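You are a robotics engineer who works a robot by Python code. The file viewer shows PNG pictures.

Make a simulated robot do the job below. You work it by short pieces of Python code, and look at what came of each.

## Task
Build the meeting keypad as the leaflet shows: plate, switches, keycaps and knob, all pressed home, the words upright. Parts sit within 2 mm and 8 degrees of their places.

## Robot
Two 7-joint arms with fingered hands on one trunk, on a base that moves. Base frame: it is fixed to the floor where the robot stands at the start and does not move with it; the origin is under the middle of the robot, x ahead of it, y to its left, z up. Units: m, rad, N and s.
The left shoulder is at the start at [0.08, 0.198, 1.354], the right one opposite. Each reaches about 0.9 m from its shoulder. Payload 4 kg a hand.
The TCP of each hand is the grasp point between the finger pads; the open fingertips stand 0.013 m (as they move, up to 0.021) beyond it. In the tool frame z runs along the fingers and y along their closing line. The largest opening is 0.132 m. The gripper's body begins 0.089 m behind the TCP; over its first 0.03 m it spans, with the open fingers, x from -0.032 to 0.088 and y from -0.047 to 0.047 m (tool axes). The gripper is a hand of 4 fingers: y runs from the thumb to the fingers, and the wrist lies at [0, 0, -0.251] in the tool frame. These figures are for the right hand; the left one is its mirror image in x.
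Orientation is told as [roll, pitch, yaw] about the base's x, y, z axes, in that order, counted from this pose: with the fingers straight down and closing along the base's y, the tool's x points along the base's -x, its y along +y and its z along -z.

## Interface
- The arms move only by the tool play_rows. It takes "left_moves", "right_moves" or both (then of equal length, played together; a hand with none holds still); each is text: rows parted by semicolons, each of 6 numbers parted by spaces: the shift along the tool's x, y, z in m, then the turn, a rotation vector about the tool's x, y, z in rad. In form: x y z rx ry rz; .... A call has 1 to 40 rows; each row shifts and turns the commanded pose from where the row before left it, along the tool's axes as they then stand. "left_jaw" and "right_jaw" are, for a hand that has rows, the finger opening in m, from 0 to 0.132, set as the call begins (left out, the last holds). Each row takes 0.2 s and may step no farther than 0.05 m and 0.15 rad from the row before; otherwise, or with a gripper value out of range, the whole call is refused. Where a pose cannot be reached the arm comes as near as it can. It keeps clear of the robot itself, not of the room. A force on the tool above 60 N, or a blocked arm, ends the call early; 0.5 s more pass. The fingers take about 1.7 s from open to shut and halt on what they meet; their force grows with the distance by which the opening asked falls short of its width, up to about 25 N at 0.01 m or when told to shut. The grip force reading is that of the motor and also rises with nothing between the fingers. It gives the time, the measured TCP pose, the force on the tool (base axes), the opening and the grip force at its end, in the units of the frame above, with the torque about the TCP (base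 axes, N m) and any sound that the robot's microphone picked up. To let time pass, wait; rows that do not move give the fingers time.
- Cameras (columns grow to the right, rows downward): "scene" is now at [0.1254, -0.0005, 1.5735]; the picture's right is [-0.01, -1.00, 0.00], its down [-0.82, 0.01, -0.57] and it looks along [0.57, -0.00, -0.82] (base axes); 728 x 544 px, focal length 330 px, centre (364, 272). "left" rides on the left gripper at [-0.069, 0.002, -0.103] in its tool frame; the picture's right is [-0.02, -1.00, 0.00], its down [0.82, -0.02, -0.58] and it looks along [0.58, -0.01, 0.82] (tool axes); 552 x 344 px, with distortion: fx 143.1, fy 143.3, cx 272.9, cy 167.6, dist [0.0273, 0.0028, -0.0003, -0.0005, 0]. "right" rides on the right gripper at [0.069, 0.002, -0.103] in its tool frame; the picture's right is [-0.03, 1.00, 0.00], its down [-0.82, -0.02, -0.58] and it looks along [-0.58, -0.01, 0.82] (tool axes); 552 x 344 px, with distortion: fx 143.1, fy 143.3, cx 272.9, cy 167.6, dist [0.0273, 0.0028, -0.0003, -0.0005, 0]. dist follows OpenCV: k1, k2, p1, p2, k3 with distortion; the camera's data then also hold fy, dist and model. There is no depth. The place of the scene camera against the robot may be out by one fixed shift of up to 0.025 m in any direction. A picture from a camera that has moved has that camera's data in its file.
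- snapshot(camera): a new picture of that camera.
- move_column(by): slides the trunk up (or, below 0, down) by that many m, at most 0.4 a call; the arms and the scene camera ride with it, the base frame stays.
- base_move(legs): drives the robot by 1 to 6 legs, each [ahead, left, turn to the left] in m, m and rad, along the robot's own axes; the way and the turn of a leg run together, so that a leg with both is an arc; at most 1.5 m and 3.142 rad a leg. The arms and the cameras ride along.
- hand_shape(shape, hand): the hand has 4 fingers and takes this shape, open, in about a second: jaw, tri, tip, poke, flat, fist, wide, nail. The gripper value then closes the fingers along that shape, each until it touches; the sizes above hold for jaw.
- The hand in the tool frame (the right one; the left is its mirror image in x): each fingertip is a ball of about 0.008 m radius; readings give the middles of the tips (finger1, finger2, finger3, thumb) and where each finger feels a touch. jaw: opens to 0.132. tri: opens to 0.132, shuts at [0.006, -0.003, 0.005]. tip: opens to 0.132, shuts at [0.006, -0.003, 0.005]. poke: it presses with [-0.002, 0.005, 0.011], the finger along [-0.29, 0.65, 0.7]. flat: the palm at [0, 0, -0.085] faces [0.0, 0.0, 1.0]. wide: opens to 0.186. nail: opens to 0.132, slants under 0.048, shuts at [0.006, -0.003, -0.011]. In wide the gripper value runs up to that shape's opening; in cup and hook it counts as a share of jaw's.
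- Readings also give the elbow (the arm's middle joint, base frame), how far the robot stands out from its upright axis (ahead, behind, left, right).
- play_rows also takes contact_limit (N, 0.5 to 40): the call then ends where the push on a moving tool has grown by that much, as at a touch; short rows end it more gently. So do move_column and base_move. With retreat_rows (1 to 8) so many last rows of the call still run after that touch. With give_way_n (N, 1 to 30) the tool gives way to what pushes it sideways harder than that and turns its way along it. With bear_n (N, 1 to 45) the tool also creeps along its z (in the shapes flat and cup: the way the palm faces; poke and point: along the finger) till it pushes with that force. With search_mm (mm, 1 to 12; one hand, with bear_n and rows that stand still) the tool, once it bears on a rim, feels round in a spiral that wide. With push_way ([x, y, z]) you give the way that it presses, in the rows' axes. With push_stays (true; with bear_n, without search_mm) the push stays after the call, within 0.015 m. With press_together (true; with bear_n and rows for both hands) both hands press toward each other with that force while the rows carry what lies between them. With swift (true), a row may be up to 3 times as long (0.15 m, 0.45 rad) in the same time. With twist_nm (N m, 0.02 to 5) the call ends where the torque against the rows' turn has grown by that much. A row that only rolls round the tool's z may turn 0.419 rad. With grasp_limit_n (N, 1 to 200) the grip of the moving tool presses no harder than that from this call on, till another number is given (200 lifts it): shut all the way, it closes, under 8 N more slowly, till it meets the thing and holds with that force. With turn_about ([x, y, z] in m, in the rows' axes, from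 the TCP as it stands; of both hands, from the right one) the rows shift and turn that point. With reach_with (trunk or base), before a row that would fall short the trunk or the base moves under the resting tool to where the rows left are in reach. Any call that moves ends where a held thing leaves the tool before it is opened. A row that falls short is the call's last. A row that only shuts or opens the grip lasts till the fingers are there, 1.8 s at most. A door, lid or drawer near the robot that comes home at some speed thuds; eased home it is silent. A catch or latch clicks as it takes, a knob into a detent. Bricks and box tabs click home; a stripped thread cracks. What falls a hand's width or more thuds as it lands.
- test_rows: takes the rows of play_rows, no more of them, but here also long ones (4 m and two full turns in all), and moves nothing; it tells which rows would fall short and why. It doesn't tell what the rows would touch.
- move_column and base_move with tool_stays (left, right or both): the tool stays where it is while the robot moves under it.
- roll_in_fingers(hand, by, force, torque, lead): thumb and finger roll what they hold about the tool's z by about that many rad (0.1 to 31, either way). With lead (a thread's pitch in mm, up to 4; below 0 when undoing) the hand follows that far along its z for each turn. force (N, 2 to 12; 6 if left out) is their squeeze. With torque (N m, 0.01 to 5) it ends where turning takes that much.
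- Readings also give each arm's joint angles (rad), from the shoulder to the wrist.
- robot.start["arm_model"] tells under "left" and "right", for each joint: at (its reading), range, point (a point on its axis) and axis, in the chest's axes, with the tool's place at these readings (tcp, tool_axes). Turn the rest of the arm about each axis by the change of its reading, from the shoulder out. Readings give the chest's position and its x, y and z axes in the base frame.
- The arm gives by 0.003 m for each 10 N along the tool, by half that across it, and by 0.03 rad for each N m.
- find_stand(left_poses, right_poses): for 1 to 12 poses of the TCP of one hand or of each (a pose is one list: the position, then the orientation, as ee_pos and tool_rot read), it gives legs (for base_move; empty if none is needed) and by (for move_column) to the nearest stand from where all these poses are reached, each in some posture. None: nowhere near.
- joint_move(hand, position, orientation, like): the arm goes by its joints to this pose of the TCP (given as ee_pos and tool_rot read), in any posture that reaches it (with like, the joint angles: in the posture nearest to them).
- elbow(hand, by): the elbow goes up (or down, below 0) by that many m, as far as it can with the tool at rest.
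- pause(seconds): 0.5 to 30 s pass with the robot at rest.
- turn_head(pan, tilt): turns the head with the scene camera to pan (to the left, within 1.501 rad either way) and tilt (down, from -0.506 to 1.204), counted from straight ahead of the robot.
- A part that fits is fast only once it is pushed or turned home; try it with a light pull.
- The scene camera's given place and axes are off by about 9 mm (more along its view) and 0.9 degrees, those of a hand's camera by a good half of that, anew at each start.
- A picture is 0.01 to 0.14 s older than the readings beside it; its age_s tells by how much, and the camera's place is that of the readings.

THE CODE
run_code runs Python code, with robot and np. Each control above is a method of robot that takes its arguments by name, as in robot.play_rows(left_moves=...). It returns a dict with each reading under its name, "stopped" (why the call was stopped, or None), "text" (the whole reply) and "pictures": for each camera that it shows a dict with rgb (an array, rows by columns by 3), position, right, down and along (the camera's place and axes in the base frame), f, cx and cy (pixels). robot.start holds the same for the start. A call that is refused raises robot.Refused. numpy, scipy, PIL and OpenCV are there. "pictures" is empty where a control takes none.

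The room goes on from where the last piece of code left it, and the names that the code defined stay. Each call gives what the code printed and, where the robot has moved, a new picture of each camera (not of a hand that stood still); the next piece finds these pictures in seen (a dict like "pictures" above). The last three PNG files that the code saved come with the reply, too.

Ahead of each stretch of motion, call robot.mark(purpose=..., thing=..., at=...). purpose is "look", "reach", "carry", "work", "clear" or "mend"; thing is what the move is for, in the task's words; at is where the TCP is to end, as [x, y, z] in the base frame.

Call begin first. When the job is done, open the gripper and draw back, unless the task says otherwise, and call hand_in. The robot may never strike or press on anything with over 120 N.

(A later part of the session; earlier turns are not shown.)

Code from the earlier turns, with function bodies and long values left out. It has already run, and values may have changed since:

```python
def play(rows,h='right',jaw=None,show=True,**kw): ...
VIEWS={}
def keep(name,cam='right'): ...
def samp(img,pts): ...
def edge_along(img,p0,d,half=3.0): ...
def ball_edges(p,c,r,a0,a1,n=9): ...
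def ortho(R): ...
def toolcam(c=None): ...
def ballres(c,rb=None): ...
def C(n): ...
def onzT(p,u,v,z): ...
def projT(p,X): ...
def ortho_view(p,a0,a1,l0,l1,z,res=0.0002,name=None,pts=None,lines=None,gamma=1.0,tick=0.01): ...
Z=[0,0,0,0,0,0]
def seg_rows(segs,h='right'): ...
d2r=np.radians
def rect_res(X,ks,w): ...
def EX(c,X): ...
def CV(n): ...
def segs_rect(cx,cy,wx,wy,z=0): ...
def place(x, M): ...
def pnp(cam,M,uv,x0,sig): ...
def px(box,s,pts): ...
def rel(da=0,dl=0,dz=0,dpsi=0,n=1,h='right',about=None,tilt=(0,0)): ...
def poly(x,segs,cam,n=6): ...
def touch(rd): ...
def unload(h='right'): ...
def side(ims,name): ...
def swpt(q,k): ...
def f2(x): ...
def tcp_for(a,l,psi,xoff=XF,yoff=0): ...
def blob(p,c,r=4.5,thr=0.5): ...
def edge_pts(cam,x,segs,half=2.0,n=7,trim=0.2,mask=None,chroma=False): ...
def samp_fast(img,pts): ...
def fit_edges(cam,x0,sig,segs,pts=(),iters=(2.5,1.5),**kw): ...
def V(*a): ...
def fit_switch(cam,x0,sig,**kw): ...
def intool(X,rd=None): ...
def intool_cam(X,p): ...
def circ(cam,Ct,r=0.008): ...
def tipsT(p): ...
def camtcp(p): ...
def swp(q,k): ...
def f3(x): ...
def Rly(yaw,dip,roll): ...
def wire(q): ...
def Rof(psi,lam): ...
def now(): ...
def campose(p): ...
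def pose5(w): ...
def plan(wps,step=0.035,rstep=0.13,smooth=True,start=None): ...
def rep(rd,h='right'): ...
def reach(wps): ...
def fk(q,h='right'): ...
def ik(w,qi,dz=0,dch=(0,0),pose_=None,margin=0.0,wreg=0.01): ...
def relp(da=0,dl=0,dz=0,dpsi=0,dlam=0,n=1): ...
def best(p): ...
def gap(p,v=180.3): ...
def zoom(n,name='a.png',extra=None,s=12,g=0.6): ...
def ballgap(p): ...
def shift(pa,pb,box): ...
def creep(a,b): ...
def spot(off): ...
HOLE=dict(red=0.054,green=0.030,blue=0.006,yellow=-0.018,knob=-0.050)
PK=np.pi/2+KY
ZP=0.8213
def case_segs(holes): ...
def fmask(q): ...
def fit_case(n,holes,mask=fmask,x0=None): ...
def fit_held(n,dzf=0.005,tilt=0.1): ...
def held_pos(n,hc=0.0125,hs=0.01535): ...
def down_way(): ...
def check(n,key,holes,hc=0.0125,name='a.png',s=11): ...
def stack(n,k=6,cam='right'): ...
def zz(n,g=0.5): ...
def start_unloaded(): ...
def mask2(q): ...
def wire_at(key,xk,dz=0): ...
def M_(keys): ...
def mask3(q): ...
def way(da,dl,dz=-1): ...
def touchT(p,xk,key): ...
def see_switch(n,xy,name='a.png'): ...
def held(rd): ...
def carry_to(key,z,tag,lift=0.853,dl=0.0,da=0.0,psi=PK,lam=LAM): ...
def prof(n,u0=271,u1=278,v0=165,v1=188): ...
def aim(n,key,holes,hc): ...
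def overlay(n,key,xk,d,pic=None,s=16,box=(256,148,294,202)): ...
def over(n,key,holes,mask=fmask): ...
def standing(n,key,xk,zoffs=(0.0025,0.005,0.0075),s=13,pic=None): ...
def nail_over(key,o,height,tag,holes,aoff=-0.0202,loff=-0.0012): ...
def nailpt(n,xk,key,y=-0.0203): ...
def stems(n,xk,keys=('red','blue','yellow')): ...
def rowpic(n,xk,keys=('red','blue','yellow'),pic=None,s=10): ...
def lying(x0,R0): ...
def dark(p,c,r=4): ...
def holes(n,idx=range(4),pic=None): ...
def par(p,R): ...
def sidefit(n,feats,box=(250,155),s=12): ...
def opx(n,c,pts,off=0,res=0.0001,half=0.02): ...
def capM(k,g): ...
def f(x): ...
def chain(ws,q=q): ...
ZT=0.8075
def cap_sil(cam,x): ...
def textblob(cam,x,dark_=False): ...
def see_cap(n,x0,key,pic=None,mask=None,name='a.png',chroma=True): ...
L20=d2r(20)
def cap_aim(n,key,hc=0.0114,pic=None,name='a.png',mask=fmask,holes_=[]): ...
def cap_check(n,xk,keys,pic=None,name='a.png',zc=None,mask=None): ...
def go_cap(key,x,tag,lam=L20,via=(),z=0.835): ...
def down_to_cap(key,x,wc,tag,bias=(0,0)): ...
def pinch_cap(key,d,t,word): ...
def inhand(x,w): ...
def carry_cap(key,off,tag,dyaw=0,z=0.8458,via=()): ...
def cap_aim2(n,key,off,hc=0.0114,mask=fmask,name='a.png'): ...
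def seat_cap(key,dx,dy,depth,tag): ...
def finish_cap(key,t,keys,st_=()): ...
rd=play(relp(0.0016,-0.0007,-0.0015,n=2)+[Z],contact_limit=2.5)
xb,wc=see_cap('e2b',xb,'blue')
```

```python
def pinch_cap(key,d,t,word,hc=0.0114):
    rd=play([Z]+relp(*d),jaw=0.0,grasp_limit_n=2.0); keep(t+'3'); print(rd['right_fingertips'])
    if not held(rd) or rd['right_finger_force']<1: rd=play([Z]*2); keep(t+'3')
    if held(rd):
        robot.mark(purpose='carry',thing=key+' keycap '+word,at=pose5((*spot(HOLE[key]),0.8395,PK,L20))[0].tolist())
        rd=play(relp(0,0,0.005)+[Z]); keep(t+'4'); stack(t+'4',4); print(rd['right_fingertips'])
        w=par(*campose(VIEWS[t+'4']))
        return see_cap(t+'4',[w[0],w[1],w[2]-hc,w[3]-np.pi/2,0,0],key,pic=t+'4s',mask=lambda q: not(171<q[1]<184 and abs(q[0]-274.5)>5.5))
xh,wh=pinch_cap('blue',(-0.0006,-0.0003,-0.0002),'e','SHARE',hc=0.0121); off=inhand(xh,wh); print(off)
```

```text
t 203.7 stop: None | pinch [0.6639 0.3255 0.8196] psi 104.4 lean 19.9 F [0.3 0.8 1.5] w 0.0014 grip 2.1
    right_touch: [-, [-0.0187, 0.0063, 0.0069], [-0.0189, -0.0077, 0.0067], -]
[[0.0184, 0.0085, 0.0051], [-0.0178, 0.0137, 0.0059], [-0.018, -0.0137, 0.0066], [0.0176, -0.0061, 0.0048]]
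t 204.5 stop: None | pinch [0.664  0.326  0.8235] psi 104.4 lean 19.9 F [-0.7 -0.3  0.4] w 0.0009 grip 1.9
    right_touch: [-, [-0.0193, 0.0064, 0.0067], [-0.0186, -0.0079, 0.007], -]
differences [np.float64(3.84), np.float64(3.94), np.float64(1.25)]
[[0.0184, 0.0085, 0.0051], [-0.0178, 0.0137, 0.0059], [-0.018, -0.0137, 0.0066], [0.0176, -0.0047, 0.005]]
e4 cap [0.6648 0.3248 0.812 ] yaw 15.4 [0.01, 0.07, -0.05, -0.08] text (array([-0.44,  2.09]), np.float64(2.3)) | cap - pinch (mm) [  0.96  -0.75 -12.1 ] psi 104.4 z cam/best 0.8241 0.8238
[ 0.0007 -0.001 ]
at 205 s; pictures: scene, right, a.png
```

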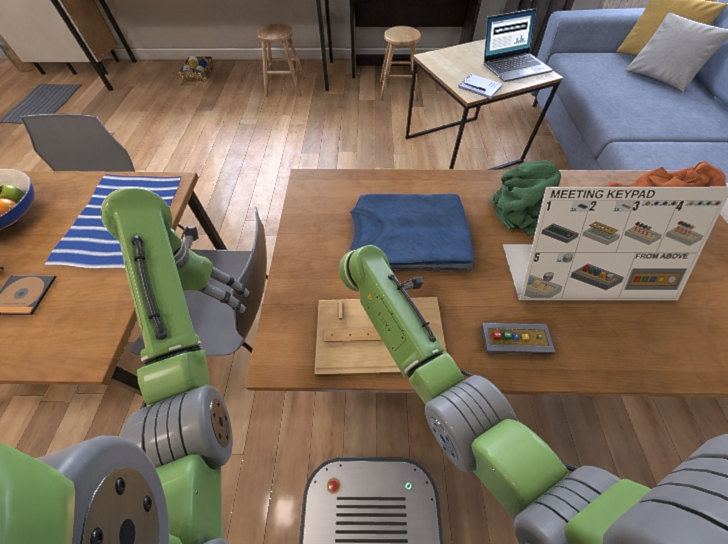

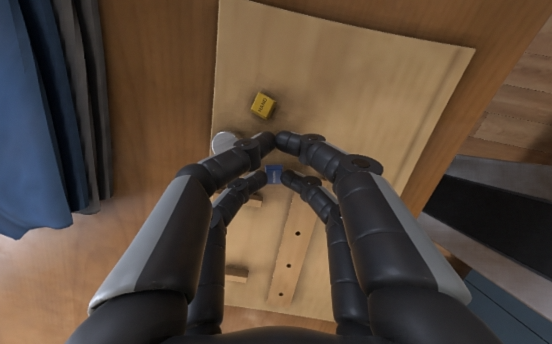

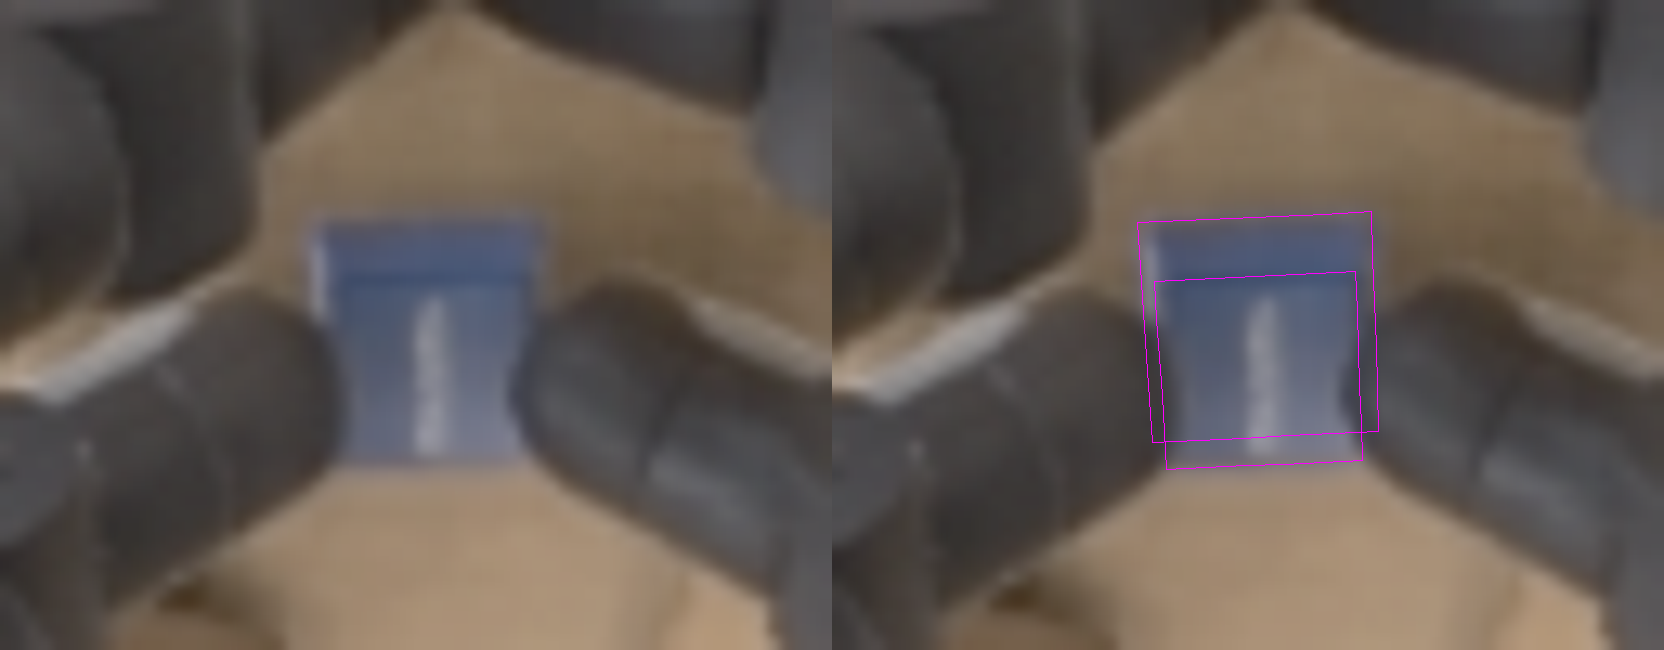

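```python
xy,_=see_cap('e4',[0.6872,0.2662,ZT,d2r(-15.2),0,0],'yellow',pic='e4s',name='b.png')
off=V(0.00045,-0.0008)
def carry_cap(key,off,tag,hc=0.0114,dyaw=0,via=()):
    w=now(); h=spot(HOLE[key])-off+[0.0,0.0004]; ps=PK-dyaw; z=ZP+0.0125+hc
    rows=plan([(w[0],w[1]-0.003,0.843,w[3],w[4]),(w[0]+(h[0]-w[0])*0.15,w[1]-0.04,0.860,w[3]+(ps-w[3])*0.15,w[4]),*via,(h[0],h[1]+0.03,0.865,ps,w[4]),(h[0],h[1]+0.002,0.857,ps,w[4]),(h[0],h[1],z,ps,w[4])],step=0.027,rstep=0.125)
    rd=play(rows+[Z]); keep(tag); stack(tag,4); return cap_aim2(tag,key,off,hc)
d,xk=carry_cap('blue',off,'e5',hc=0.0121)
```

```text
e4 cap [0.6865 0.2664 0.8075] yaw -14.4 [-0.17, 0.38, -0.18, 1.26] text (array([0.4, 0.9]), np.float64(-2.2)) | cap - pinch (mm) [ 22.73 -59.14 -16.64] psi 104.4 z cam/best 0.8241 0.8238
t 208.0 stop: None | pinch [0.6113 0.0261 0.8473] psi 88.2 lean 20.0 F [ 1.  -0.3  0.7] w 0.0009 grip 1.9
    right_touch: [-, [-0.0192, 0.0069, 0.0079], [-0.0192, -0.0077, 0.008], -]
differences [np.float64(5.36), np.float64(1.67), np.float64(4.78)]
e5 pinch over hole (mm) [-1.49  0.18 26.12] yaw hand-case -0.1 case [0.6125 0.0185 0.8207] -1.69
   cap foot over hole (mm) [-1.04 -0.62 14.02] text (array([0.05, 1.26]), np.float64(-1.3))
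at 208 s; pictures: scene, right, b.png, a.png
```

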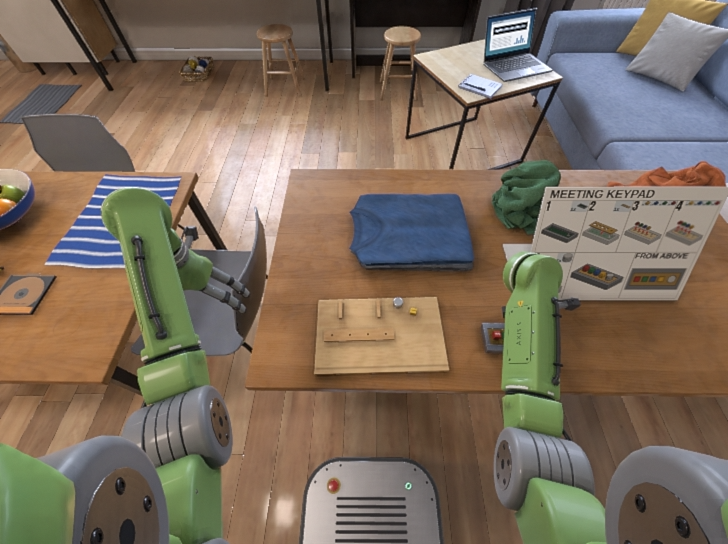

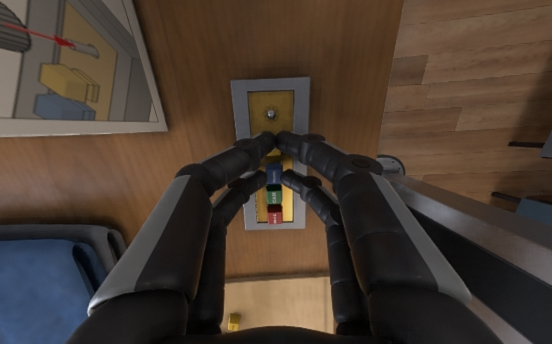

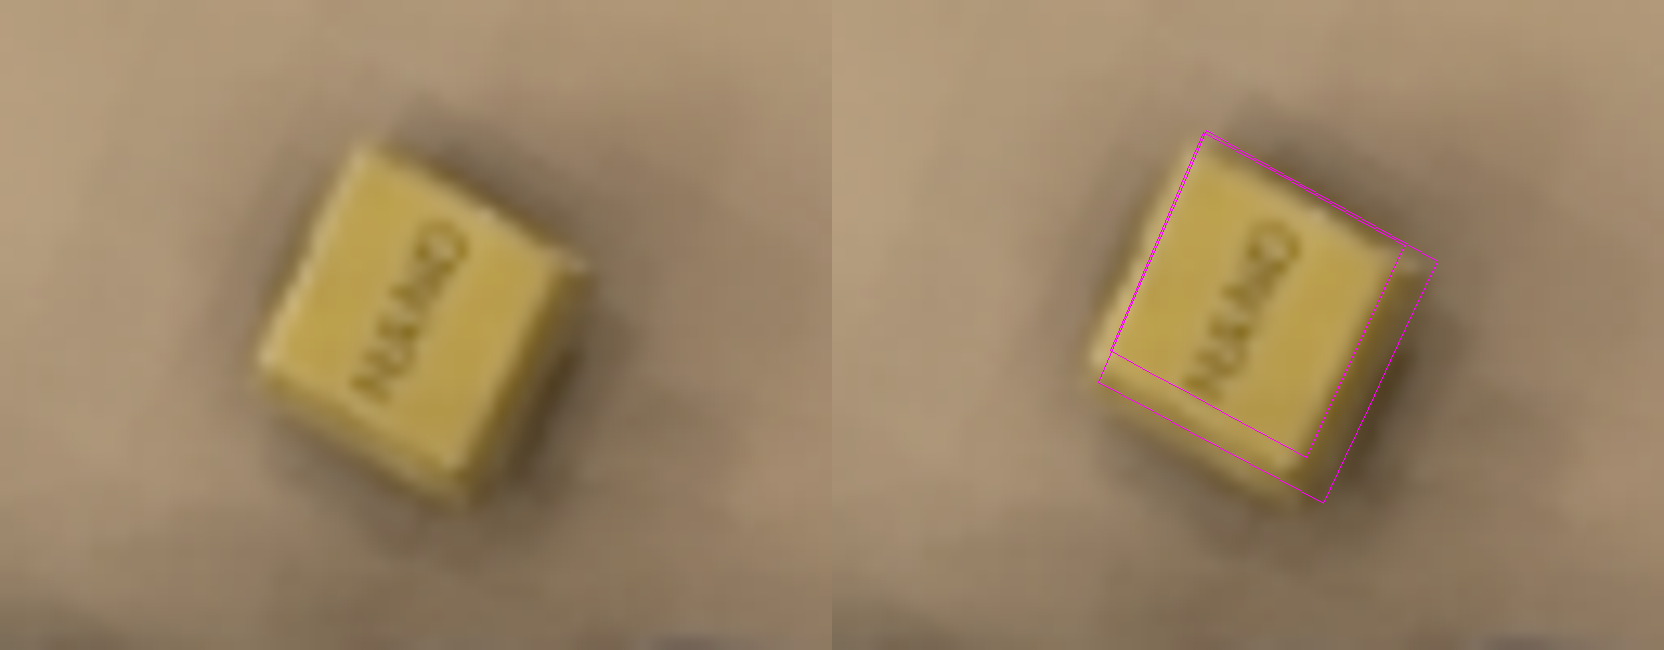

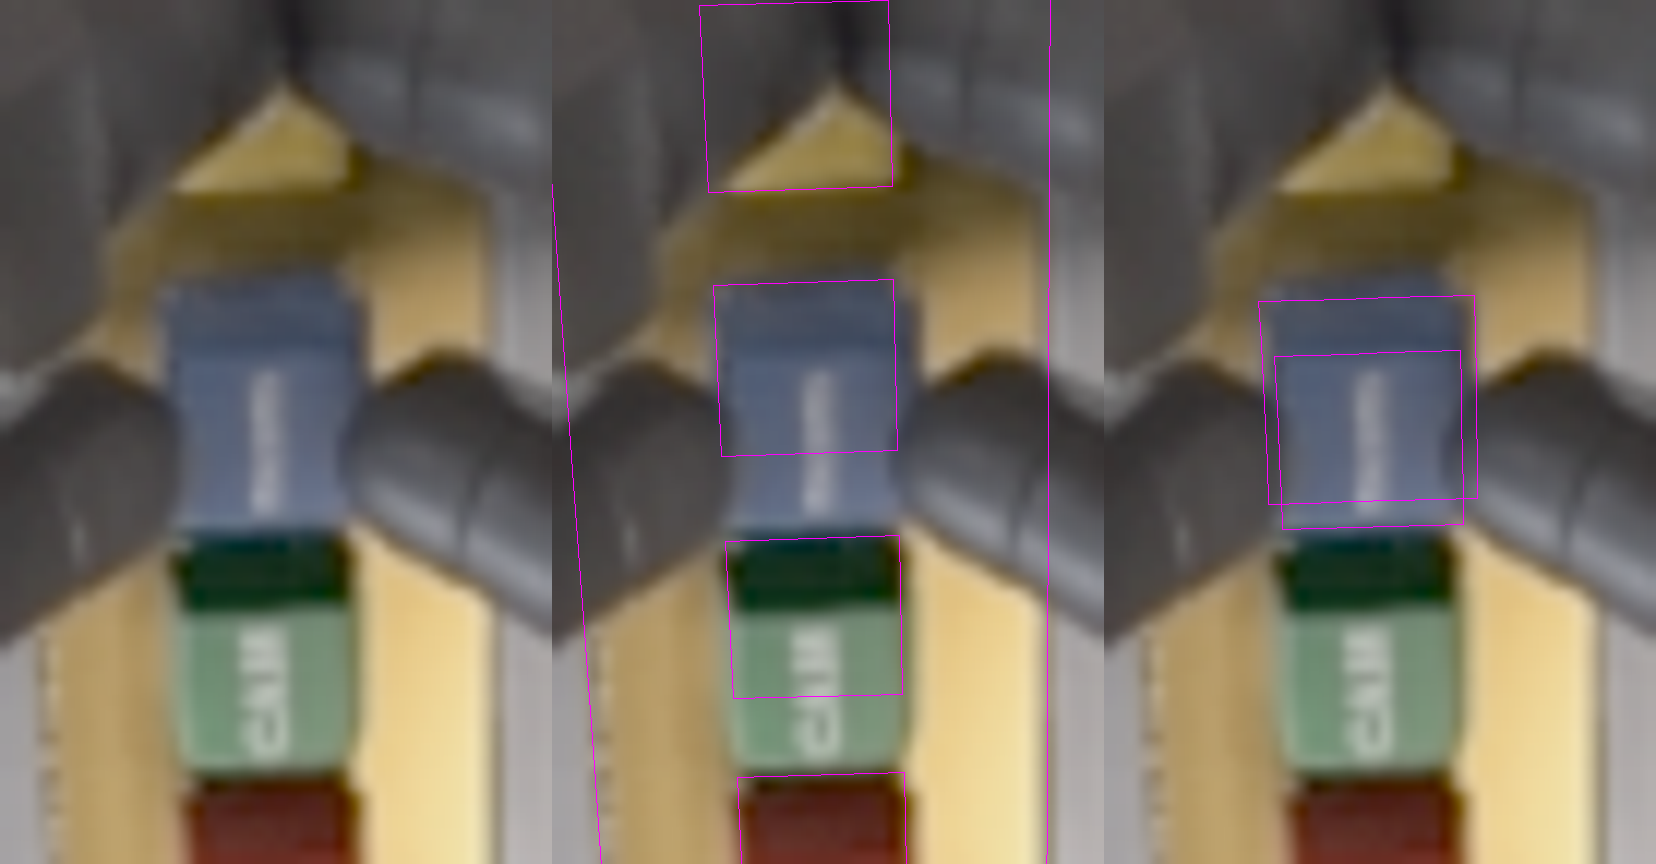

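```python
rd=play(relp(0.0010,0.0007,-0.0035,dpsi=d2r(0.6),n=2)+[Z]); keep('e6')
d,xk=cap_aim2('e6','blue',off,0.0121)
```

```text
t 208.7 stop: None | pinch [0.6126 0.0252 0.8441] psi 88.8 lean 19.9 F [-0.2  0.   0.1] w 0.0009 grip 1.6
    right_touch: [-, [-0.0194, 0.0069, 0.0086], [-0.0191, -0.0068, 0.0079], -]
e6 pinch over hole (mm) [ 0.33  0.38 22.83] yaw hand-case 0.5 case [0.6119 0.0185 0.8209] -1.84
   cap foot over hole (mm) [ 0.78 -0.42 10.73] text (array([-0.1 ,  0.99]), np.float64(1.0))
at 209 s; pictures: scene, right, a.png
```

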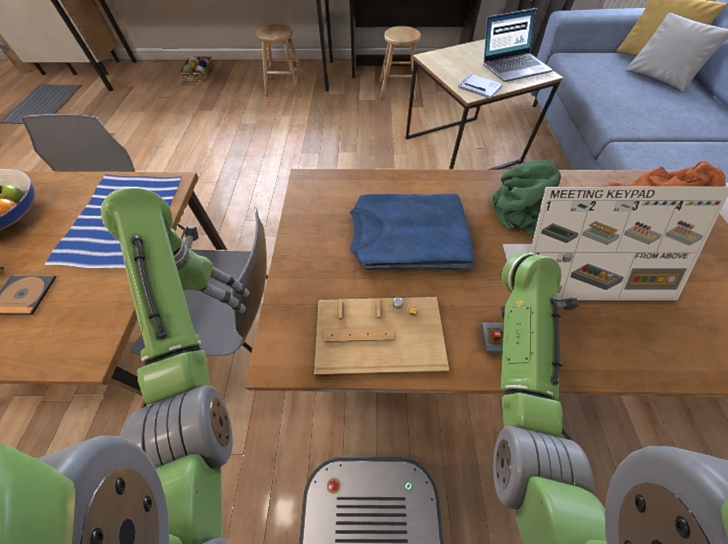

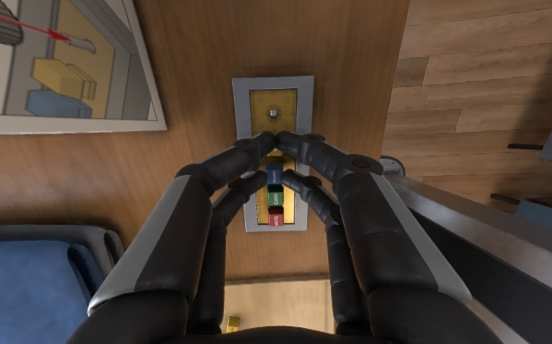

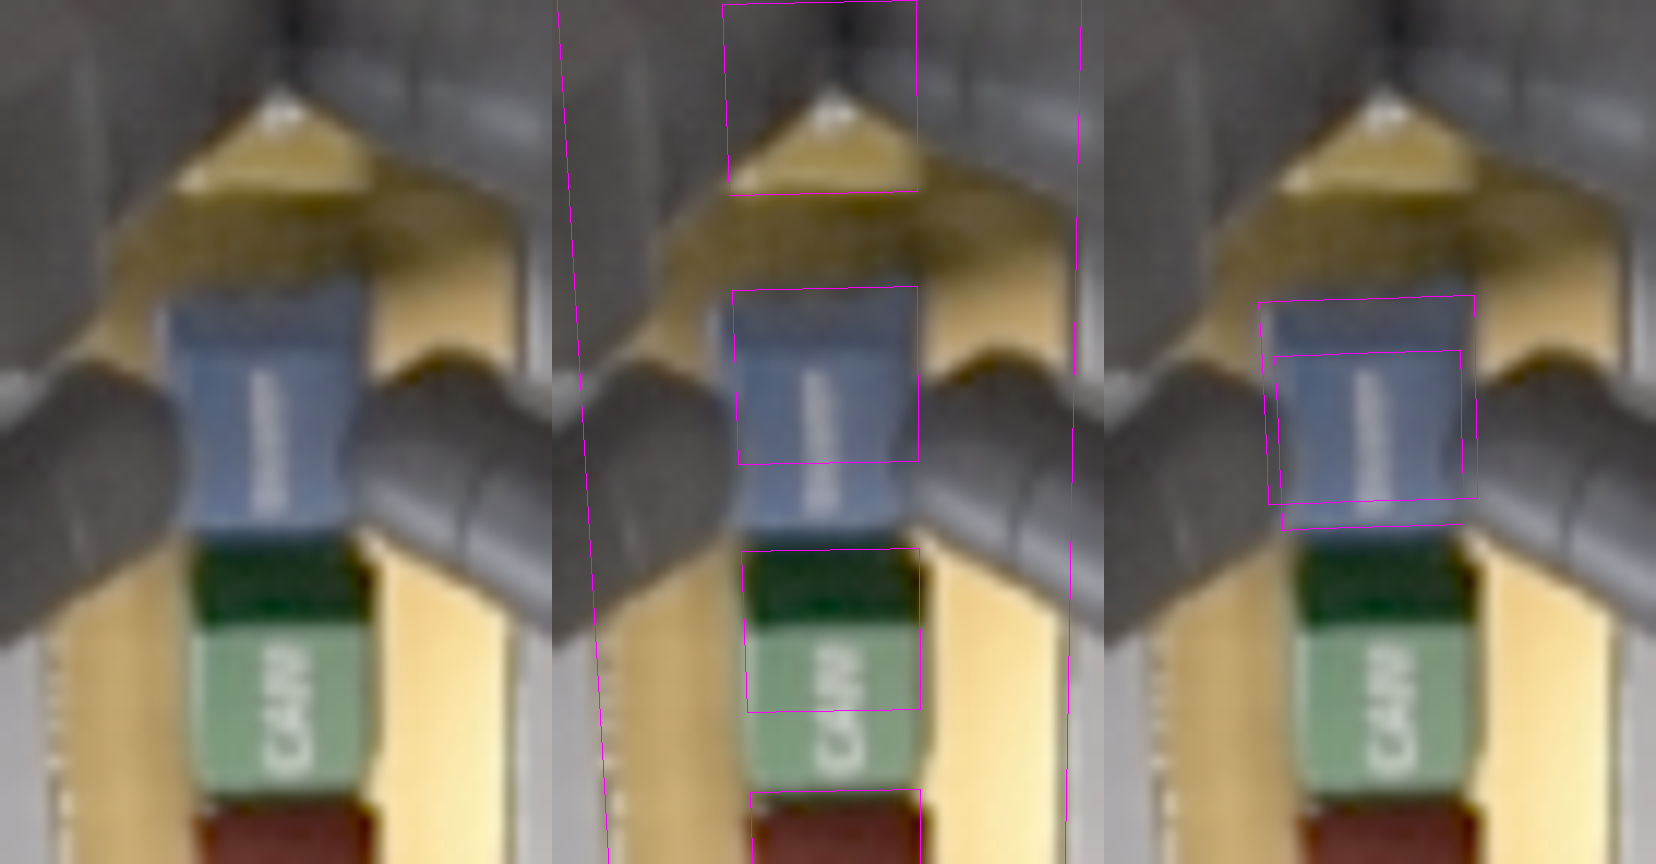

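```python
rd=seat_cap('blue',-0.0006,0.0004,0.0058,'e7')
d,xk=cap_aim2('e7','blue',off,0.0121,name='b.png')
if 'snap' in rd['text']: xk=finish_cap('blue','e',['red','green','blue'],('yellow',))
```

```text
t 210.5 stop: stopped in row 7 (right hand): the force on the tool changed by as much as was asked; the commanded pose now lies on the row's line, as far along as the tool got | pinch [0.6122 0.0261 0.8403] psi 88.8 lean 19.9 F [ 0.1 -0.1  1.2] w 0.0009 grip 2.2
    right_touch: [-, [-0.0186, 0.0064, 0.0079], [-0.0195, -0.0084, 0.0068], -]
    heard: snap
None
e7 pinch over hole (mm) [-0.63  0.63 19.59] yaw hand-case 0.4 case [0.6128 0.0191 0.8213] -1.56
   cap foot over hole (mm) [-0.18 -0.17  7.49] text (array([0.04, 1.36]), np.float64(-1.7))
t 212.1 stop: None | pinch [0.6112 0.026  0.8395] psi 88.8 lean 19.8 F [0.1 0.1 7.9] w 0.001 grip 6.9
    right_touch: [-, [-0.0186, 0.0073, 0.006], [-0.0182, -0.0067, 0.0057], -]
e8 pinch over hole (mm) [-0.49  0.06 18.02] yaw hand-case 0.4 case [0.6129 0.0187 0.8223] -1.63
t 213.3 stop: None | pinch [0.6122 0.0252 0.8413] psi 88.8 lean 19.9 F [ 0.8 -0.1 -0.1] w 0.001 grip 5.2
    right_touch: [-, [-0.0188, 0.0081, 0.0085], [-0.019, -0.0075, 0.0076], -]
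pull [0.18, -0.04, -0.15]
at 213 s; pictures: scene, b.png
```

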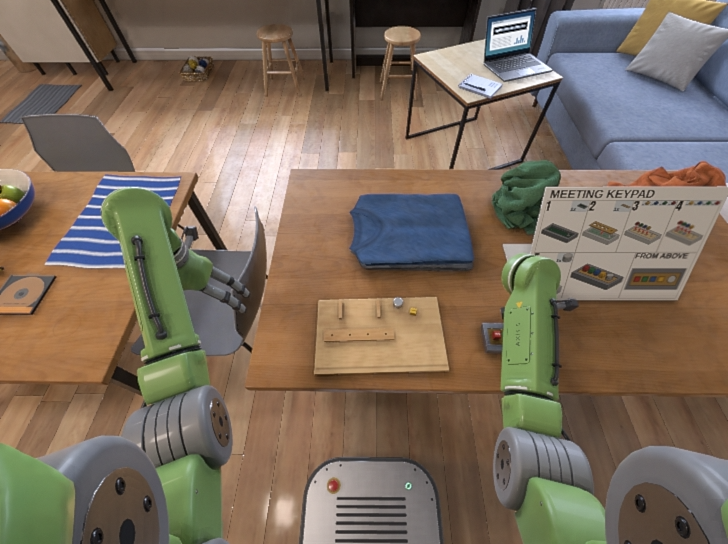

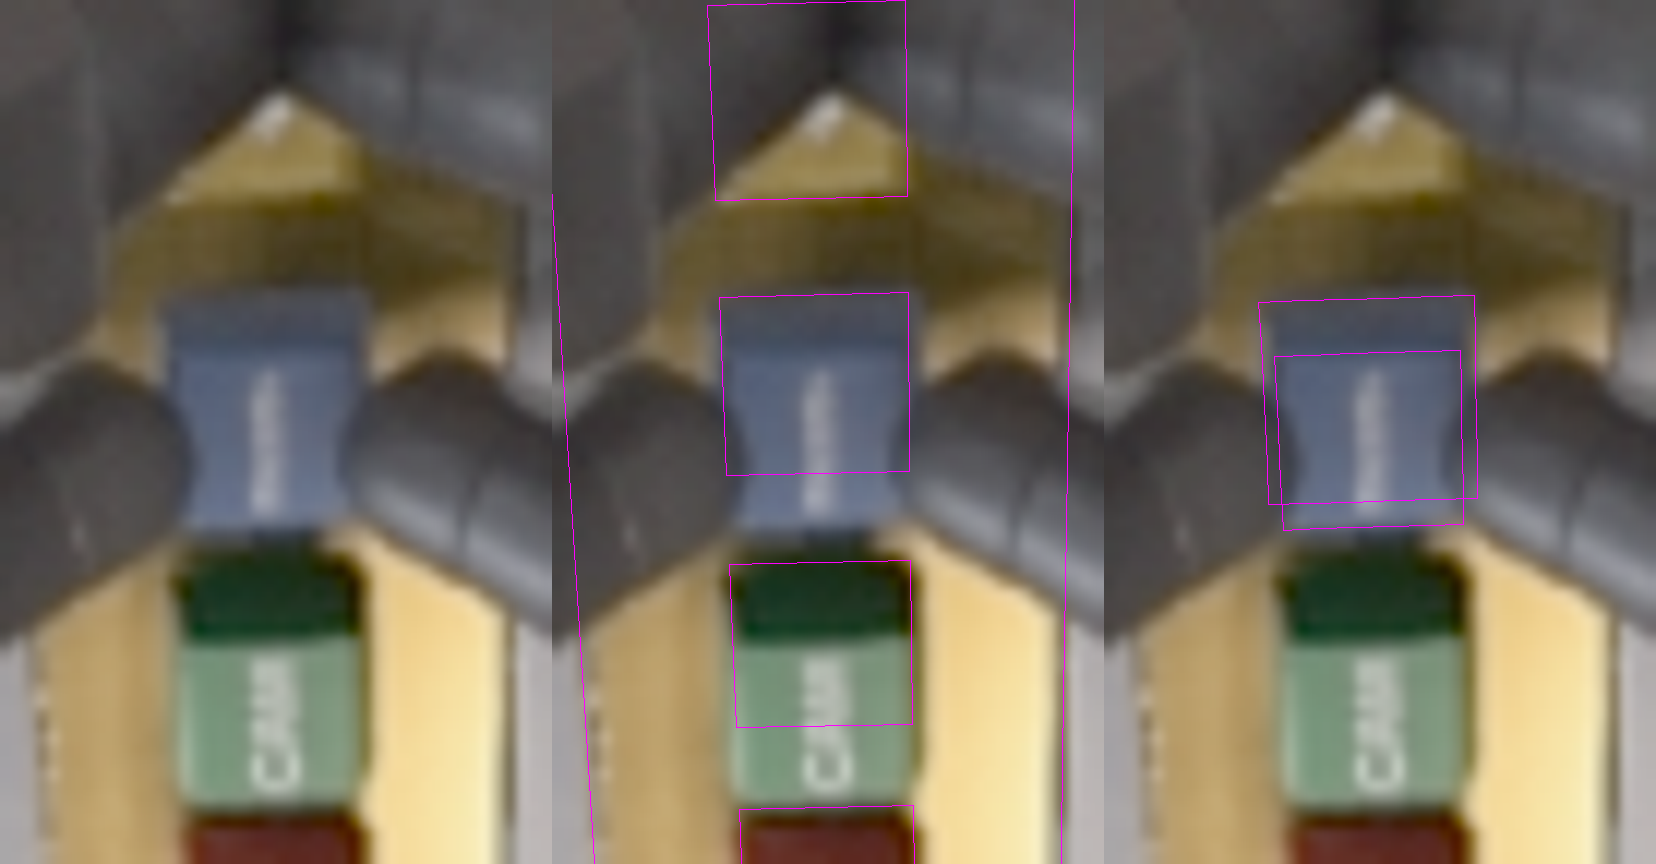

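```python
keep('e8b'); stack('e8b',4); d,xk=cap_aim2('e8b','blue',off,0.0121,name='b.png')
print('cap in hand',shift(VIEWS['e7'],VIEWS['e8b'],(270,169,279,184)),shift(VIEWS['e7'],VIEWS['e8'],(270,169,279,184)),'green cap',shift(VIEWS['e7'],VIEWS['e8b'],(268,190,281,207)),shift(VIEWS['e7'],VIEWS['e8'],(268,190,281,207)))
cap_check('e8b',xk,['green','blue'],'e8bs')
```

```text
differences [np.float64(0.8), np.float64(1.24), np.float64(6.22)]
e8b pinch over hole (mm) [-0.56  0.45 20.35] yaw hand-case 0.5 case [0.6112 0.0189 0.8216] -1.78
   cap foot over hole (mm) [-0.11 -0.35  8.25] text (array([0.01, 1.17]), np.float64(-0.1))
cap in hand [-0.05 -0.08] [0.19 1.11] green cap [ 0.03 -0.15] [0.15 1.27]
green top off (mm) [-0.83  0.2 ] yaw 2.0 [0.12, -0.27, 0.06, -0.37] text (array([-0.28,  0.47]), np.float64(2.0))
blue top off (mm) [-0.39  0.26] yaw 0.8 [0.22, 0.38, 0.12, 0.57] text (array([-0.1 ,  1.33]), np.float64(0.5))
at 213 s; pictures: b.png, a.png
```

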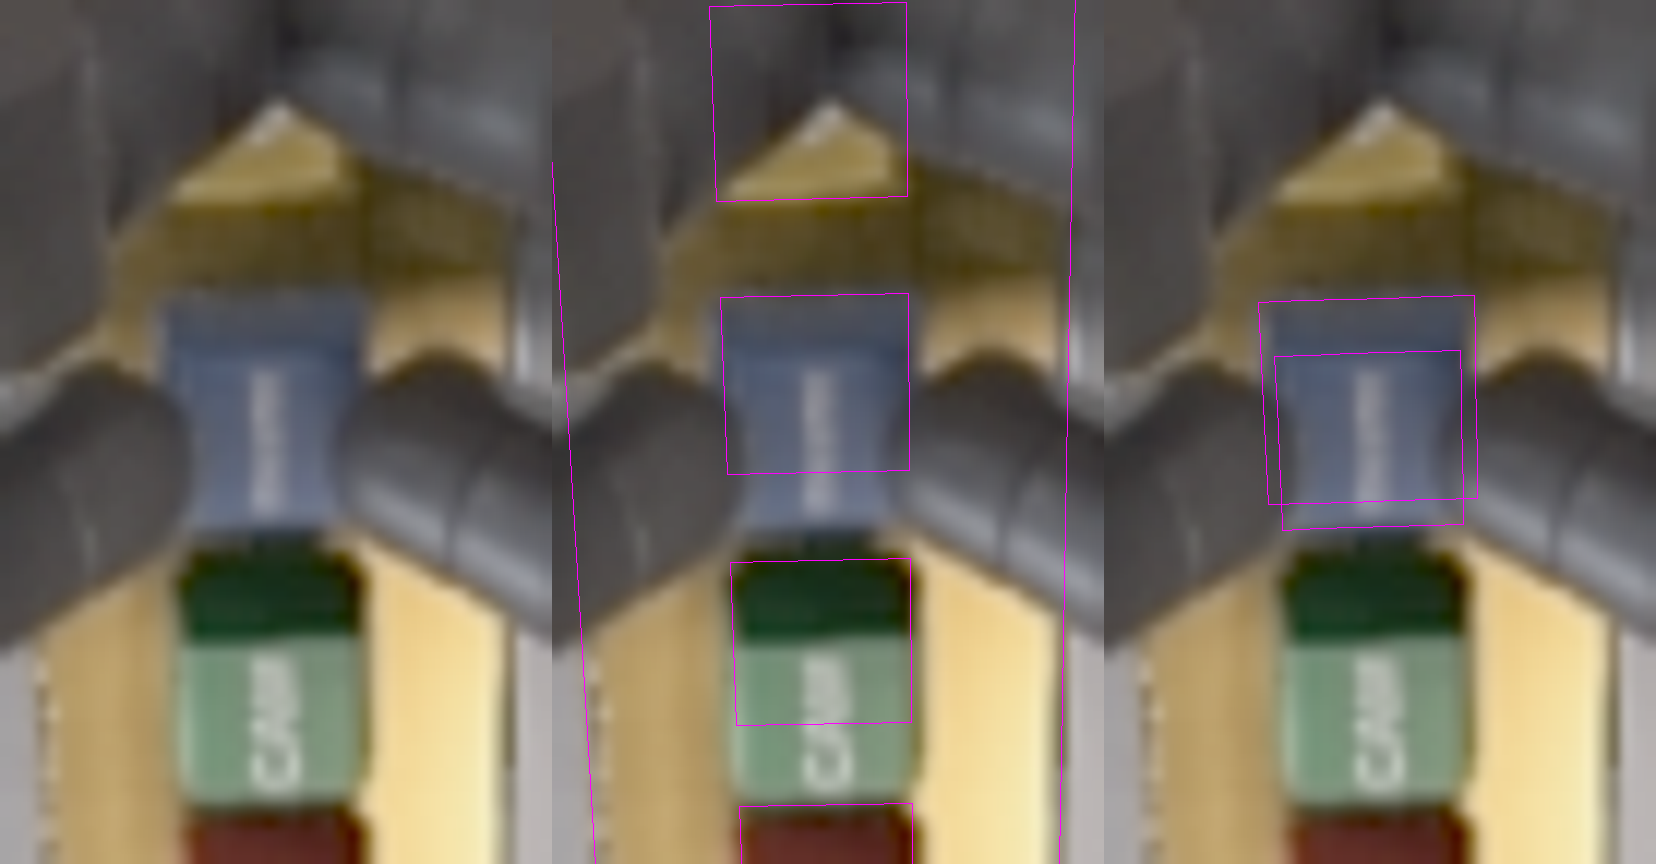

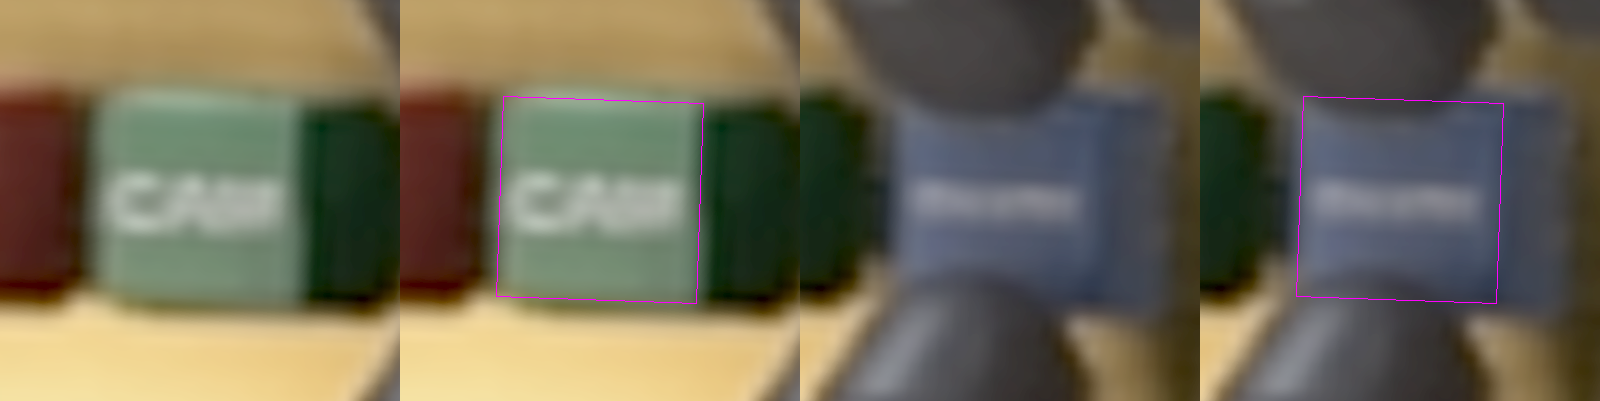

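```python
rd=play(relp(0,0,0.0016)+[Z,Z]); keep('e8c'); print('pull',rd.get('right_mean force'))
print('cap in hand',shift(VIEWS['e8b'],VIEWS['e8c'],(270,169,279,184)),'green cap',shift(VIEWS['e8b'],VIEWS['e8c'],(268,190,281,207)))
def let_go(key,t,keys,st_=()):
    w=now(); robot.mark(purpose='clear',thing=key+' keycap',at=pose5(w+[0,0,0.012,0,0])[0].tolist())
    rd=play([Z,Z],jaw=0.023); keep(t+'9'); stack(t+'9',4)
    o,xk,w=over(t+'9',key,[],mask3); cap_check(t+'9',xk,keys,t+'9s')
    if st_: stems(t+'9',xk,st_)
    return xk
if min(rd['right_force'][2],rd['right_mean force'][2])<-0.8: xk=let_go('blue','e',['red','green','blue'],('yellow',))
```

```text
t 214.1 stop: None | pinch [0.6133 0.0247 0.8443] psi 88.8 lean 19.9 F [-0.6 -0.4  4.3] w 0.0006 grip 7.2
    right_touch: [-, [-0.0223, 0.0066, 0.0116], [-0.0221, -0.0089, 0.0118], -]
pull [0.53, -0.28, 3.48]
cap in hand [0.01 0.5 ] green cap [ 0.31 -0.65]
at 214 s; pictures: scene, right
```

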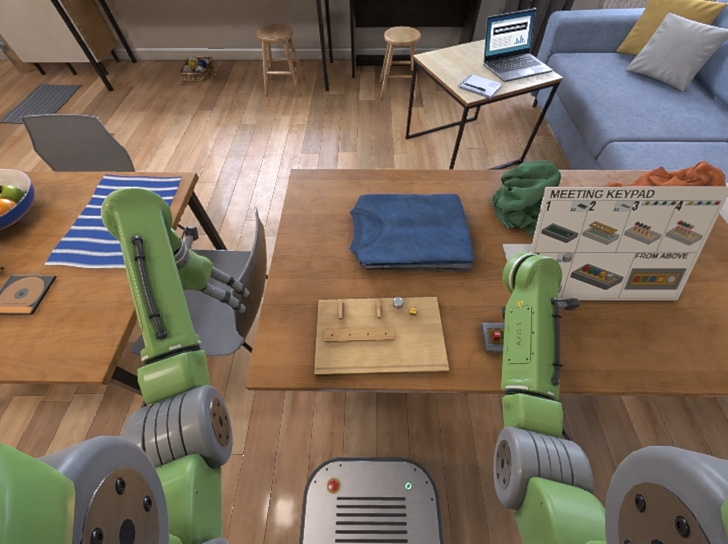

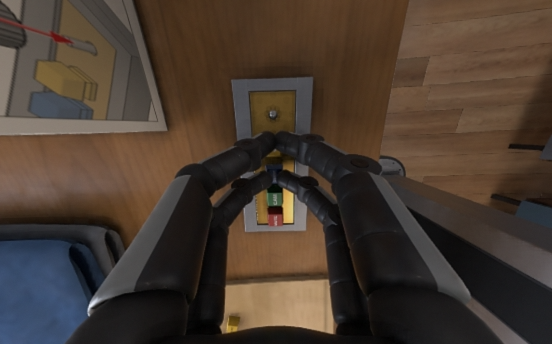

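```python
xk=let_go('blue','e',['red','green','blue'],('yellow',))
```

```text
t 215.3 stop: None | pinch [0.6102 0.0256 0.8436] psi 88.8 lean 19.9 F [ 0.9 -0.5  0.5] w 0.0227 grip 0.1
differences [np.float64(1.12), np.float64(1.61), np.float64(2.65)]
e9 pinch over hole (mm) [-1.51 -0.22 22.13] yaw hand-case 0.4 case [0.6128 0.0191 0.8217] -1.69
red top off (mm) [-0.67  0.15] yaw 0.3 [0.12, -0.35, 0.18, -0.34] text (array([-0.04,  0.82]), np.float64(2.8))
green top off (mm) [-1.37  0.21] yaw 0.5 [-0.12, -0.21, -0.1, -0.12] text (array([-0.09,  0.55]), np.float64(-0.4))
blue top off (mm) [0.1  0.03] yaw 1.9 [-0.09, -0.11, -0.09, -0.9] text (array([-0.18,  1.26]), np.float64(-2.0))
stems off (mm) {'yellow': array([-0.64, -0.12])}
at 215 s; pictures: scene, right, a.png
```

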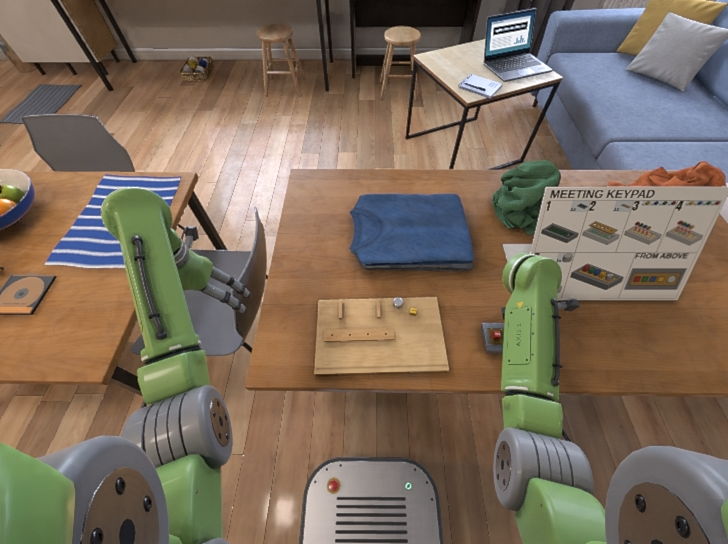

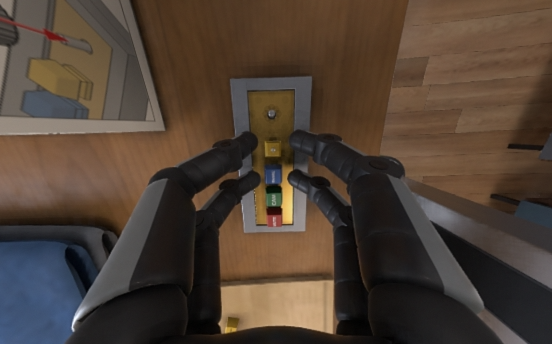

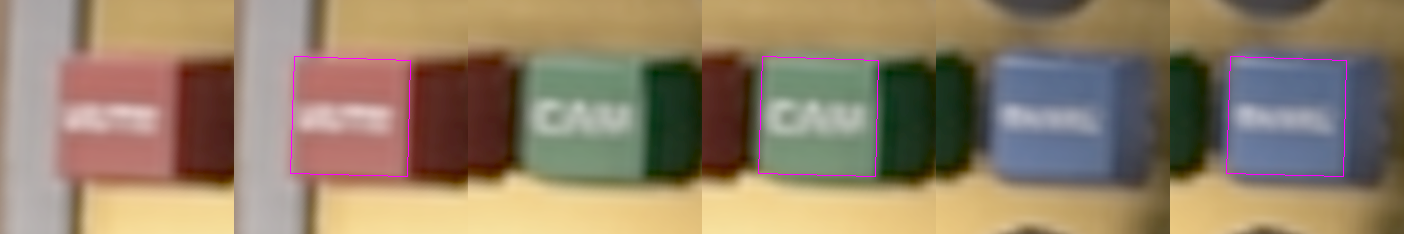

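```python
xy=np.r_[0.6872,0.2668,ZT,d2r(-14.8),0,0]
xy,wc=go_cap('yellow',xy,'f1')
```

```text
10 every row is in reach
t 217.9 stop: None | pinch [0.6856 0.267  0.8359] psi 75.5 lean 20.0 F [-0.   0.7 -0.2] w 0.0227 grip 0.1
differences [np.float64(6.95), np.float64(4.79), np.float64(7.51)]
f1 cap [0.6864 0.2677 0.8075] yaw -16.1 [0.44, 1.0, 0.34, 0.44] text (array([0.36, 0.42]), np.float64(1.2)) | cap - pinch (mm) [  0.91  -0.39 -28.28] psi 75.6 z cam/best 0.8357 0.8358
at 218 s; pictures: scene, right, a.png
```

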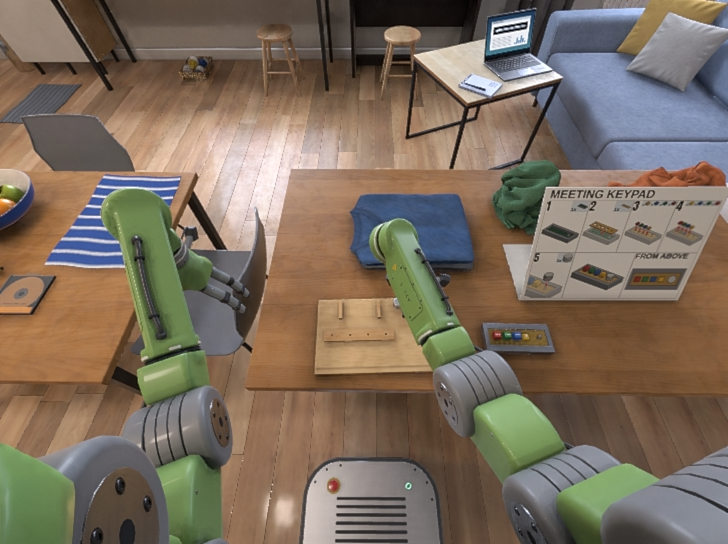

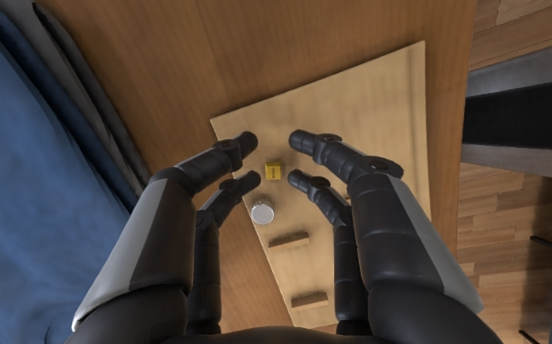

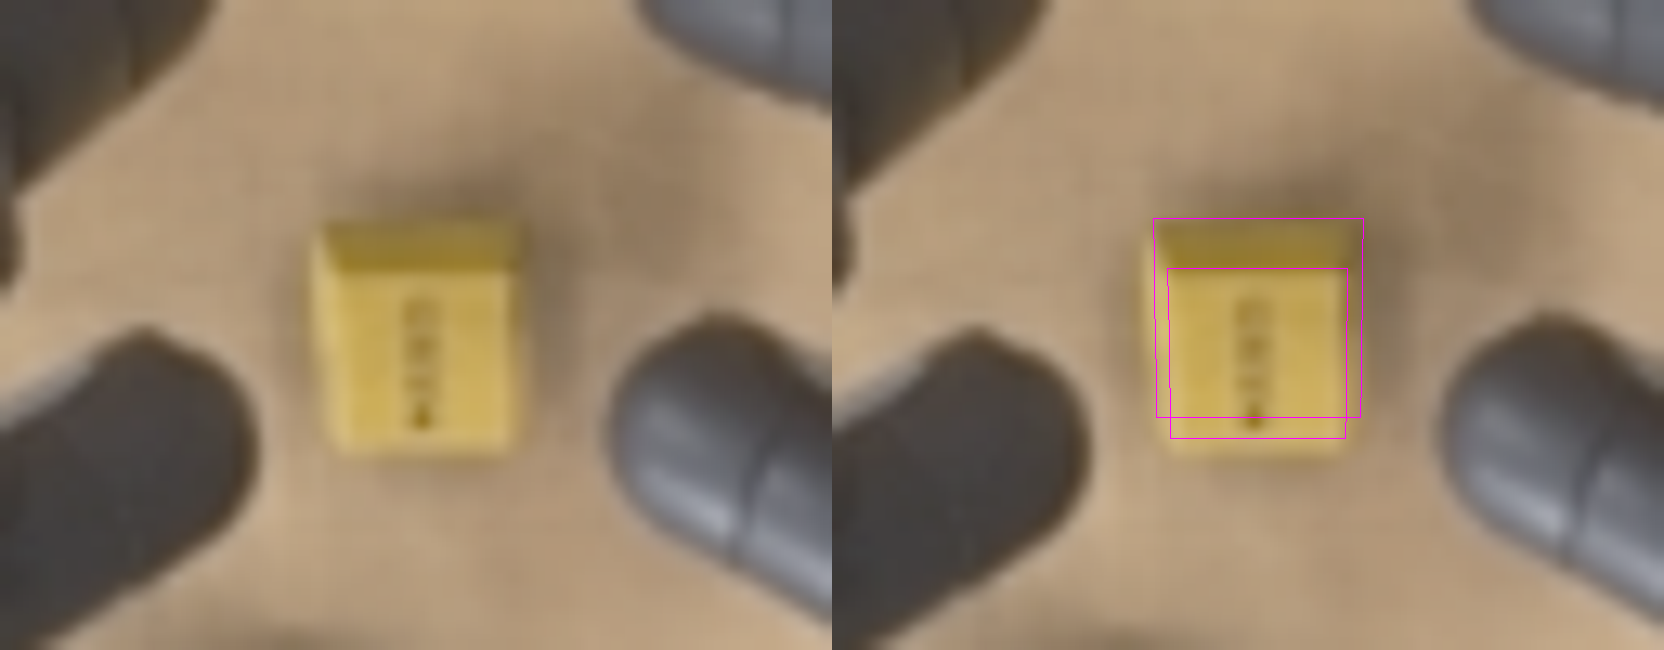

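```python
xy,wc=down_to_cap('yellow',xy,wc,'f2',bias=V(0.0004,0.0005))
```

```text
t 220.0 stop: None | pinch [0.6883 0.2675 0.8191] psi 74.5 lean 20.1 F [-0.4  0.7  1. ] w 0.0225 grip 0.0
    right_touch: [-, [-0.023, 0.0181, 0.0137], [-0.0228, -0.0197, 0.0141], -]
differences [np.float64(1.3), np.float64(4.75)]
[0.41, 0.04, 1.14]
f2 cap [0.6857 0.2665 0.8075] yaw -12.5 [0.06, 0.18, 0.01, 0.34] text (array([ 1.73, -0.16]), np.float64(-6.0)) | cap - pinch (mm) [ -4.11   0.03 -11.23] psi 74.3 z cam/best 0.8187 0.8189
at 220 s; pictures: scene, right, a.png
```

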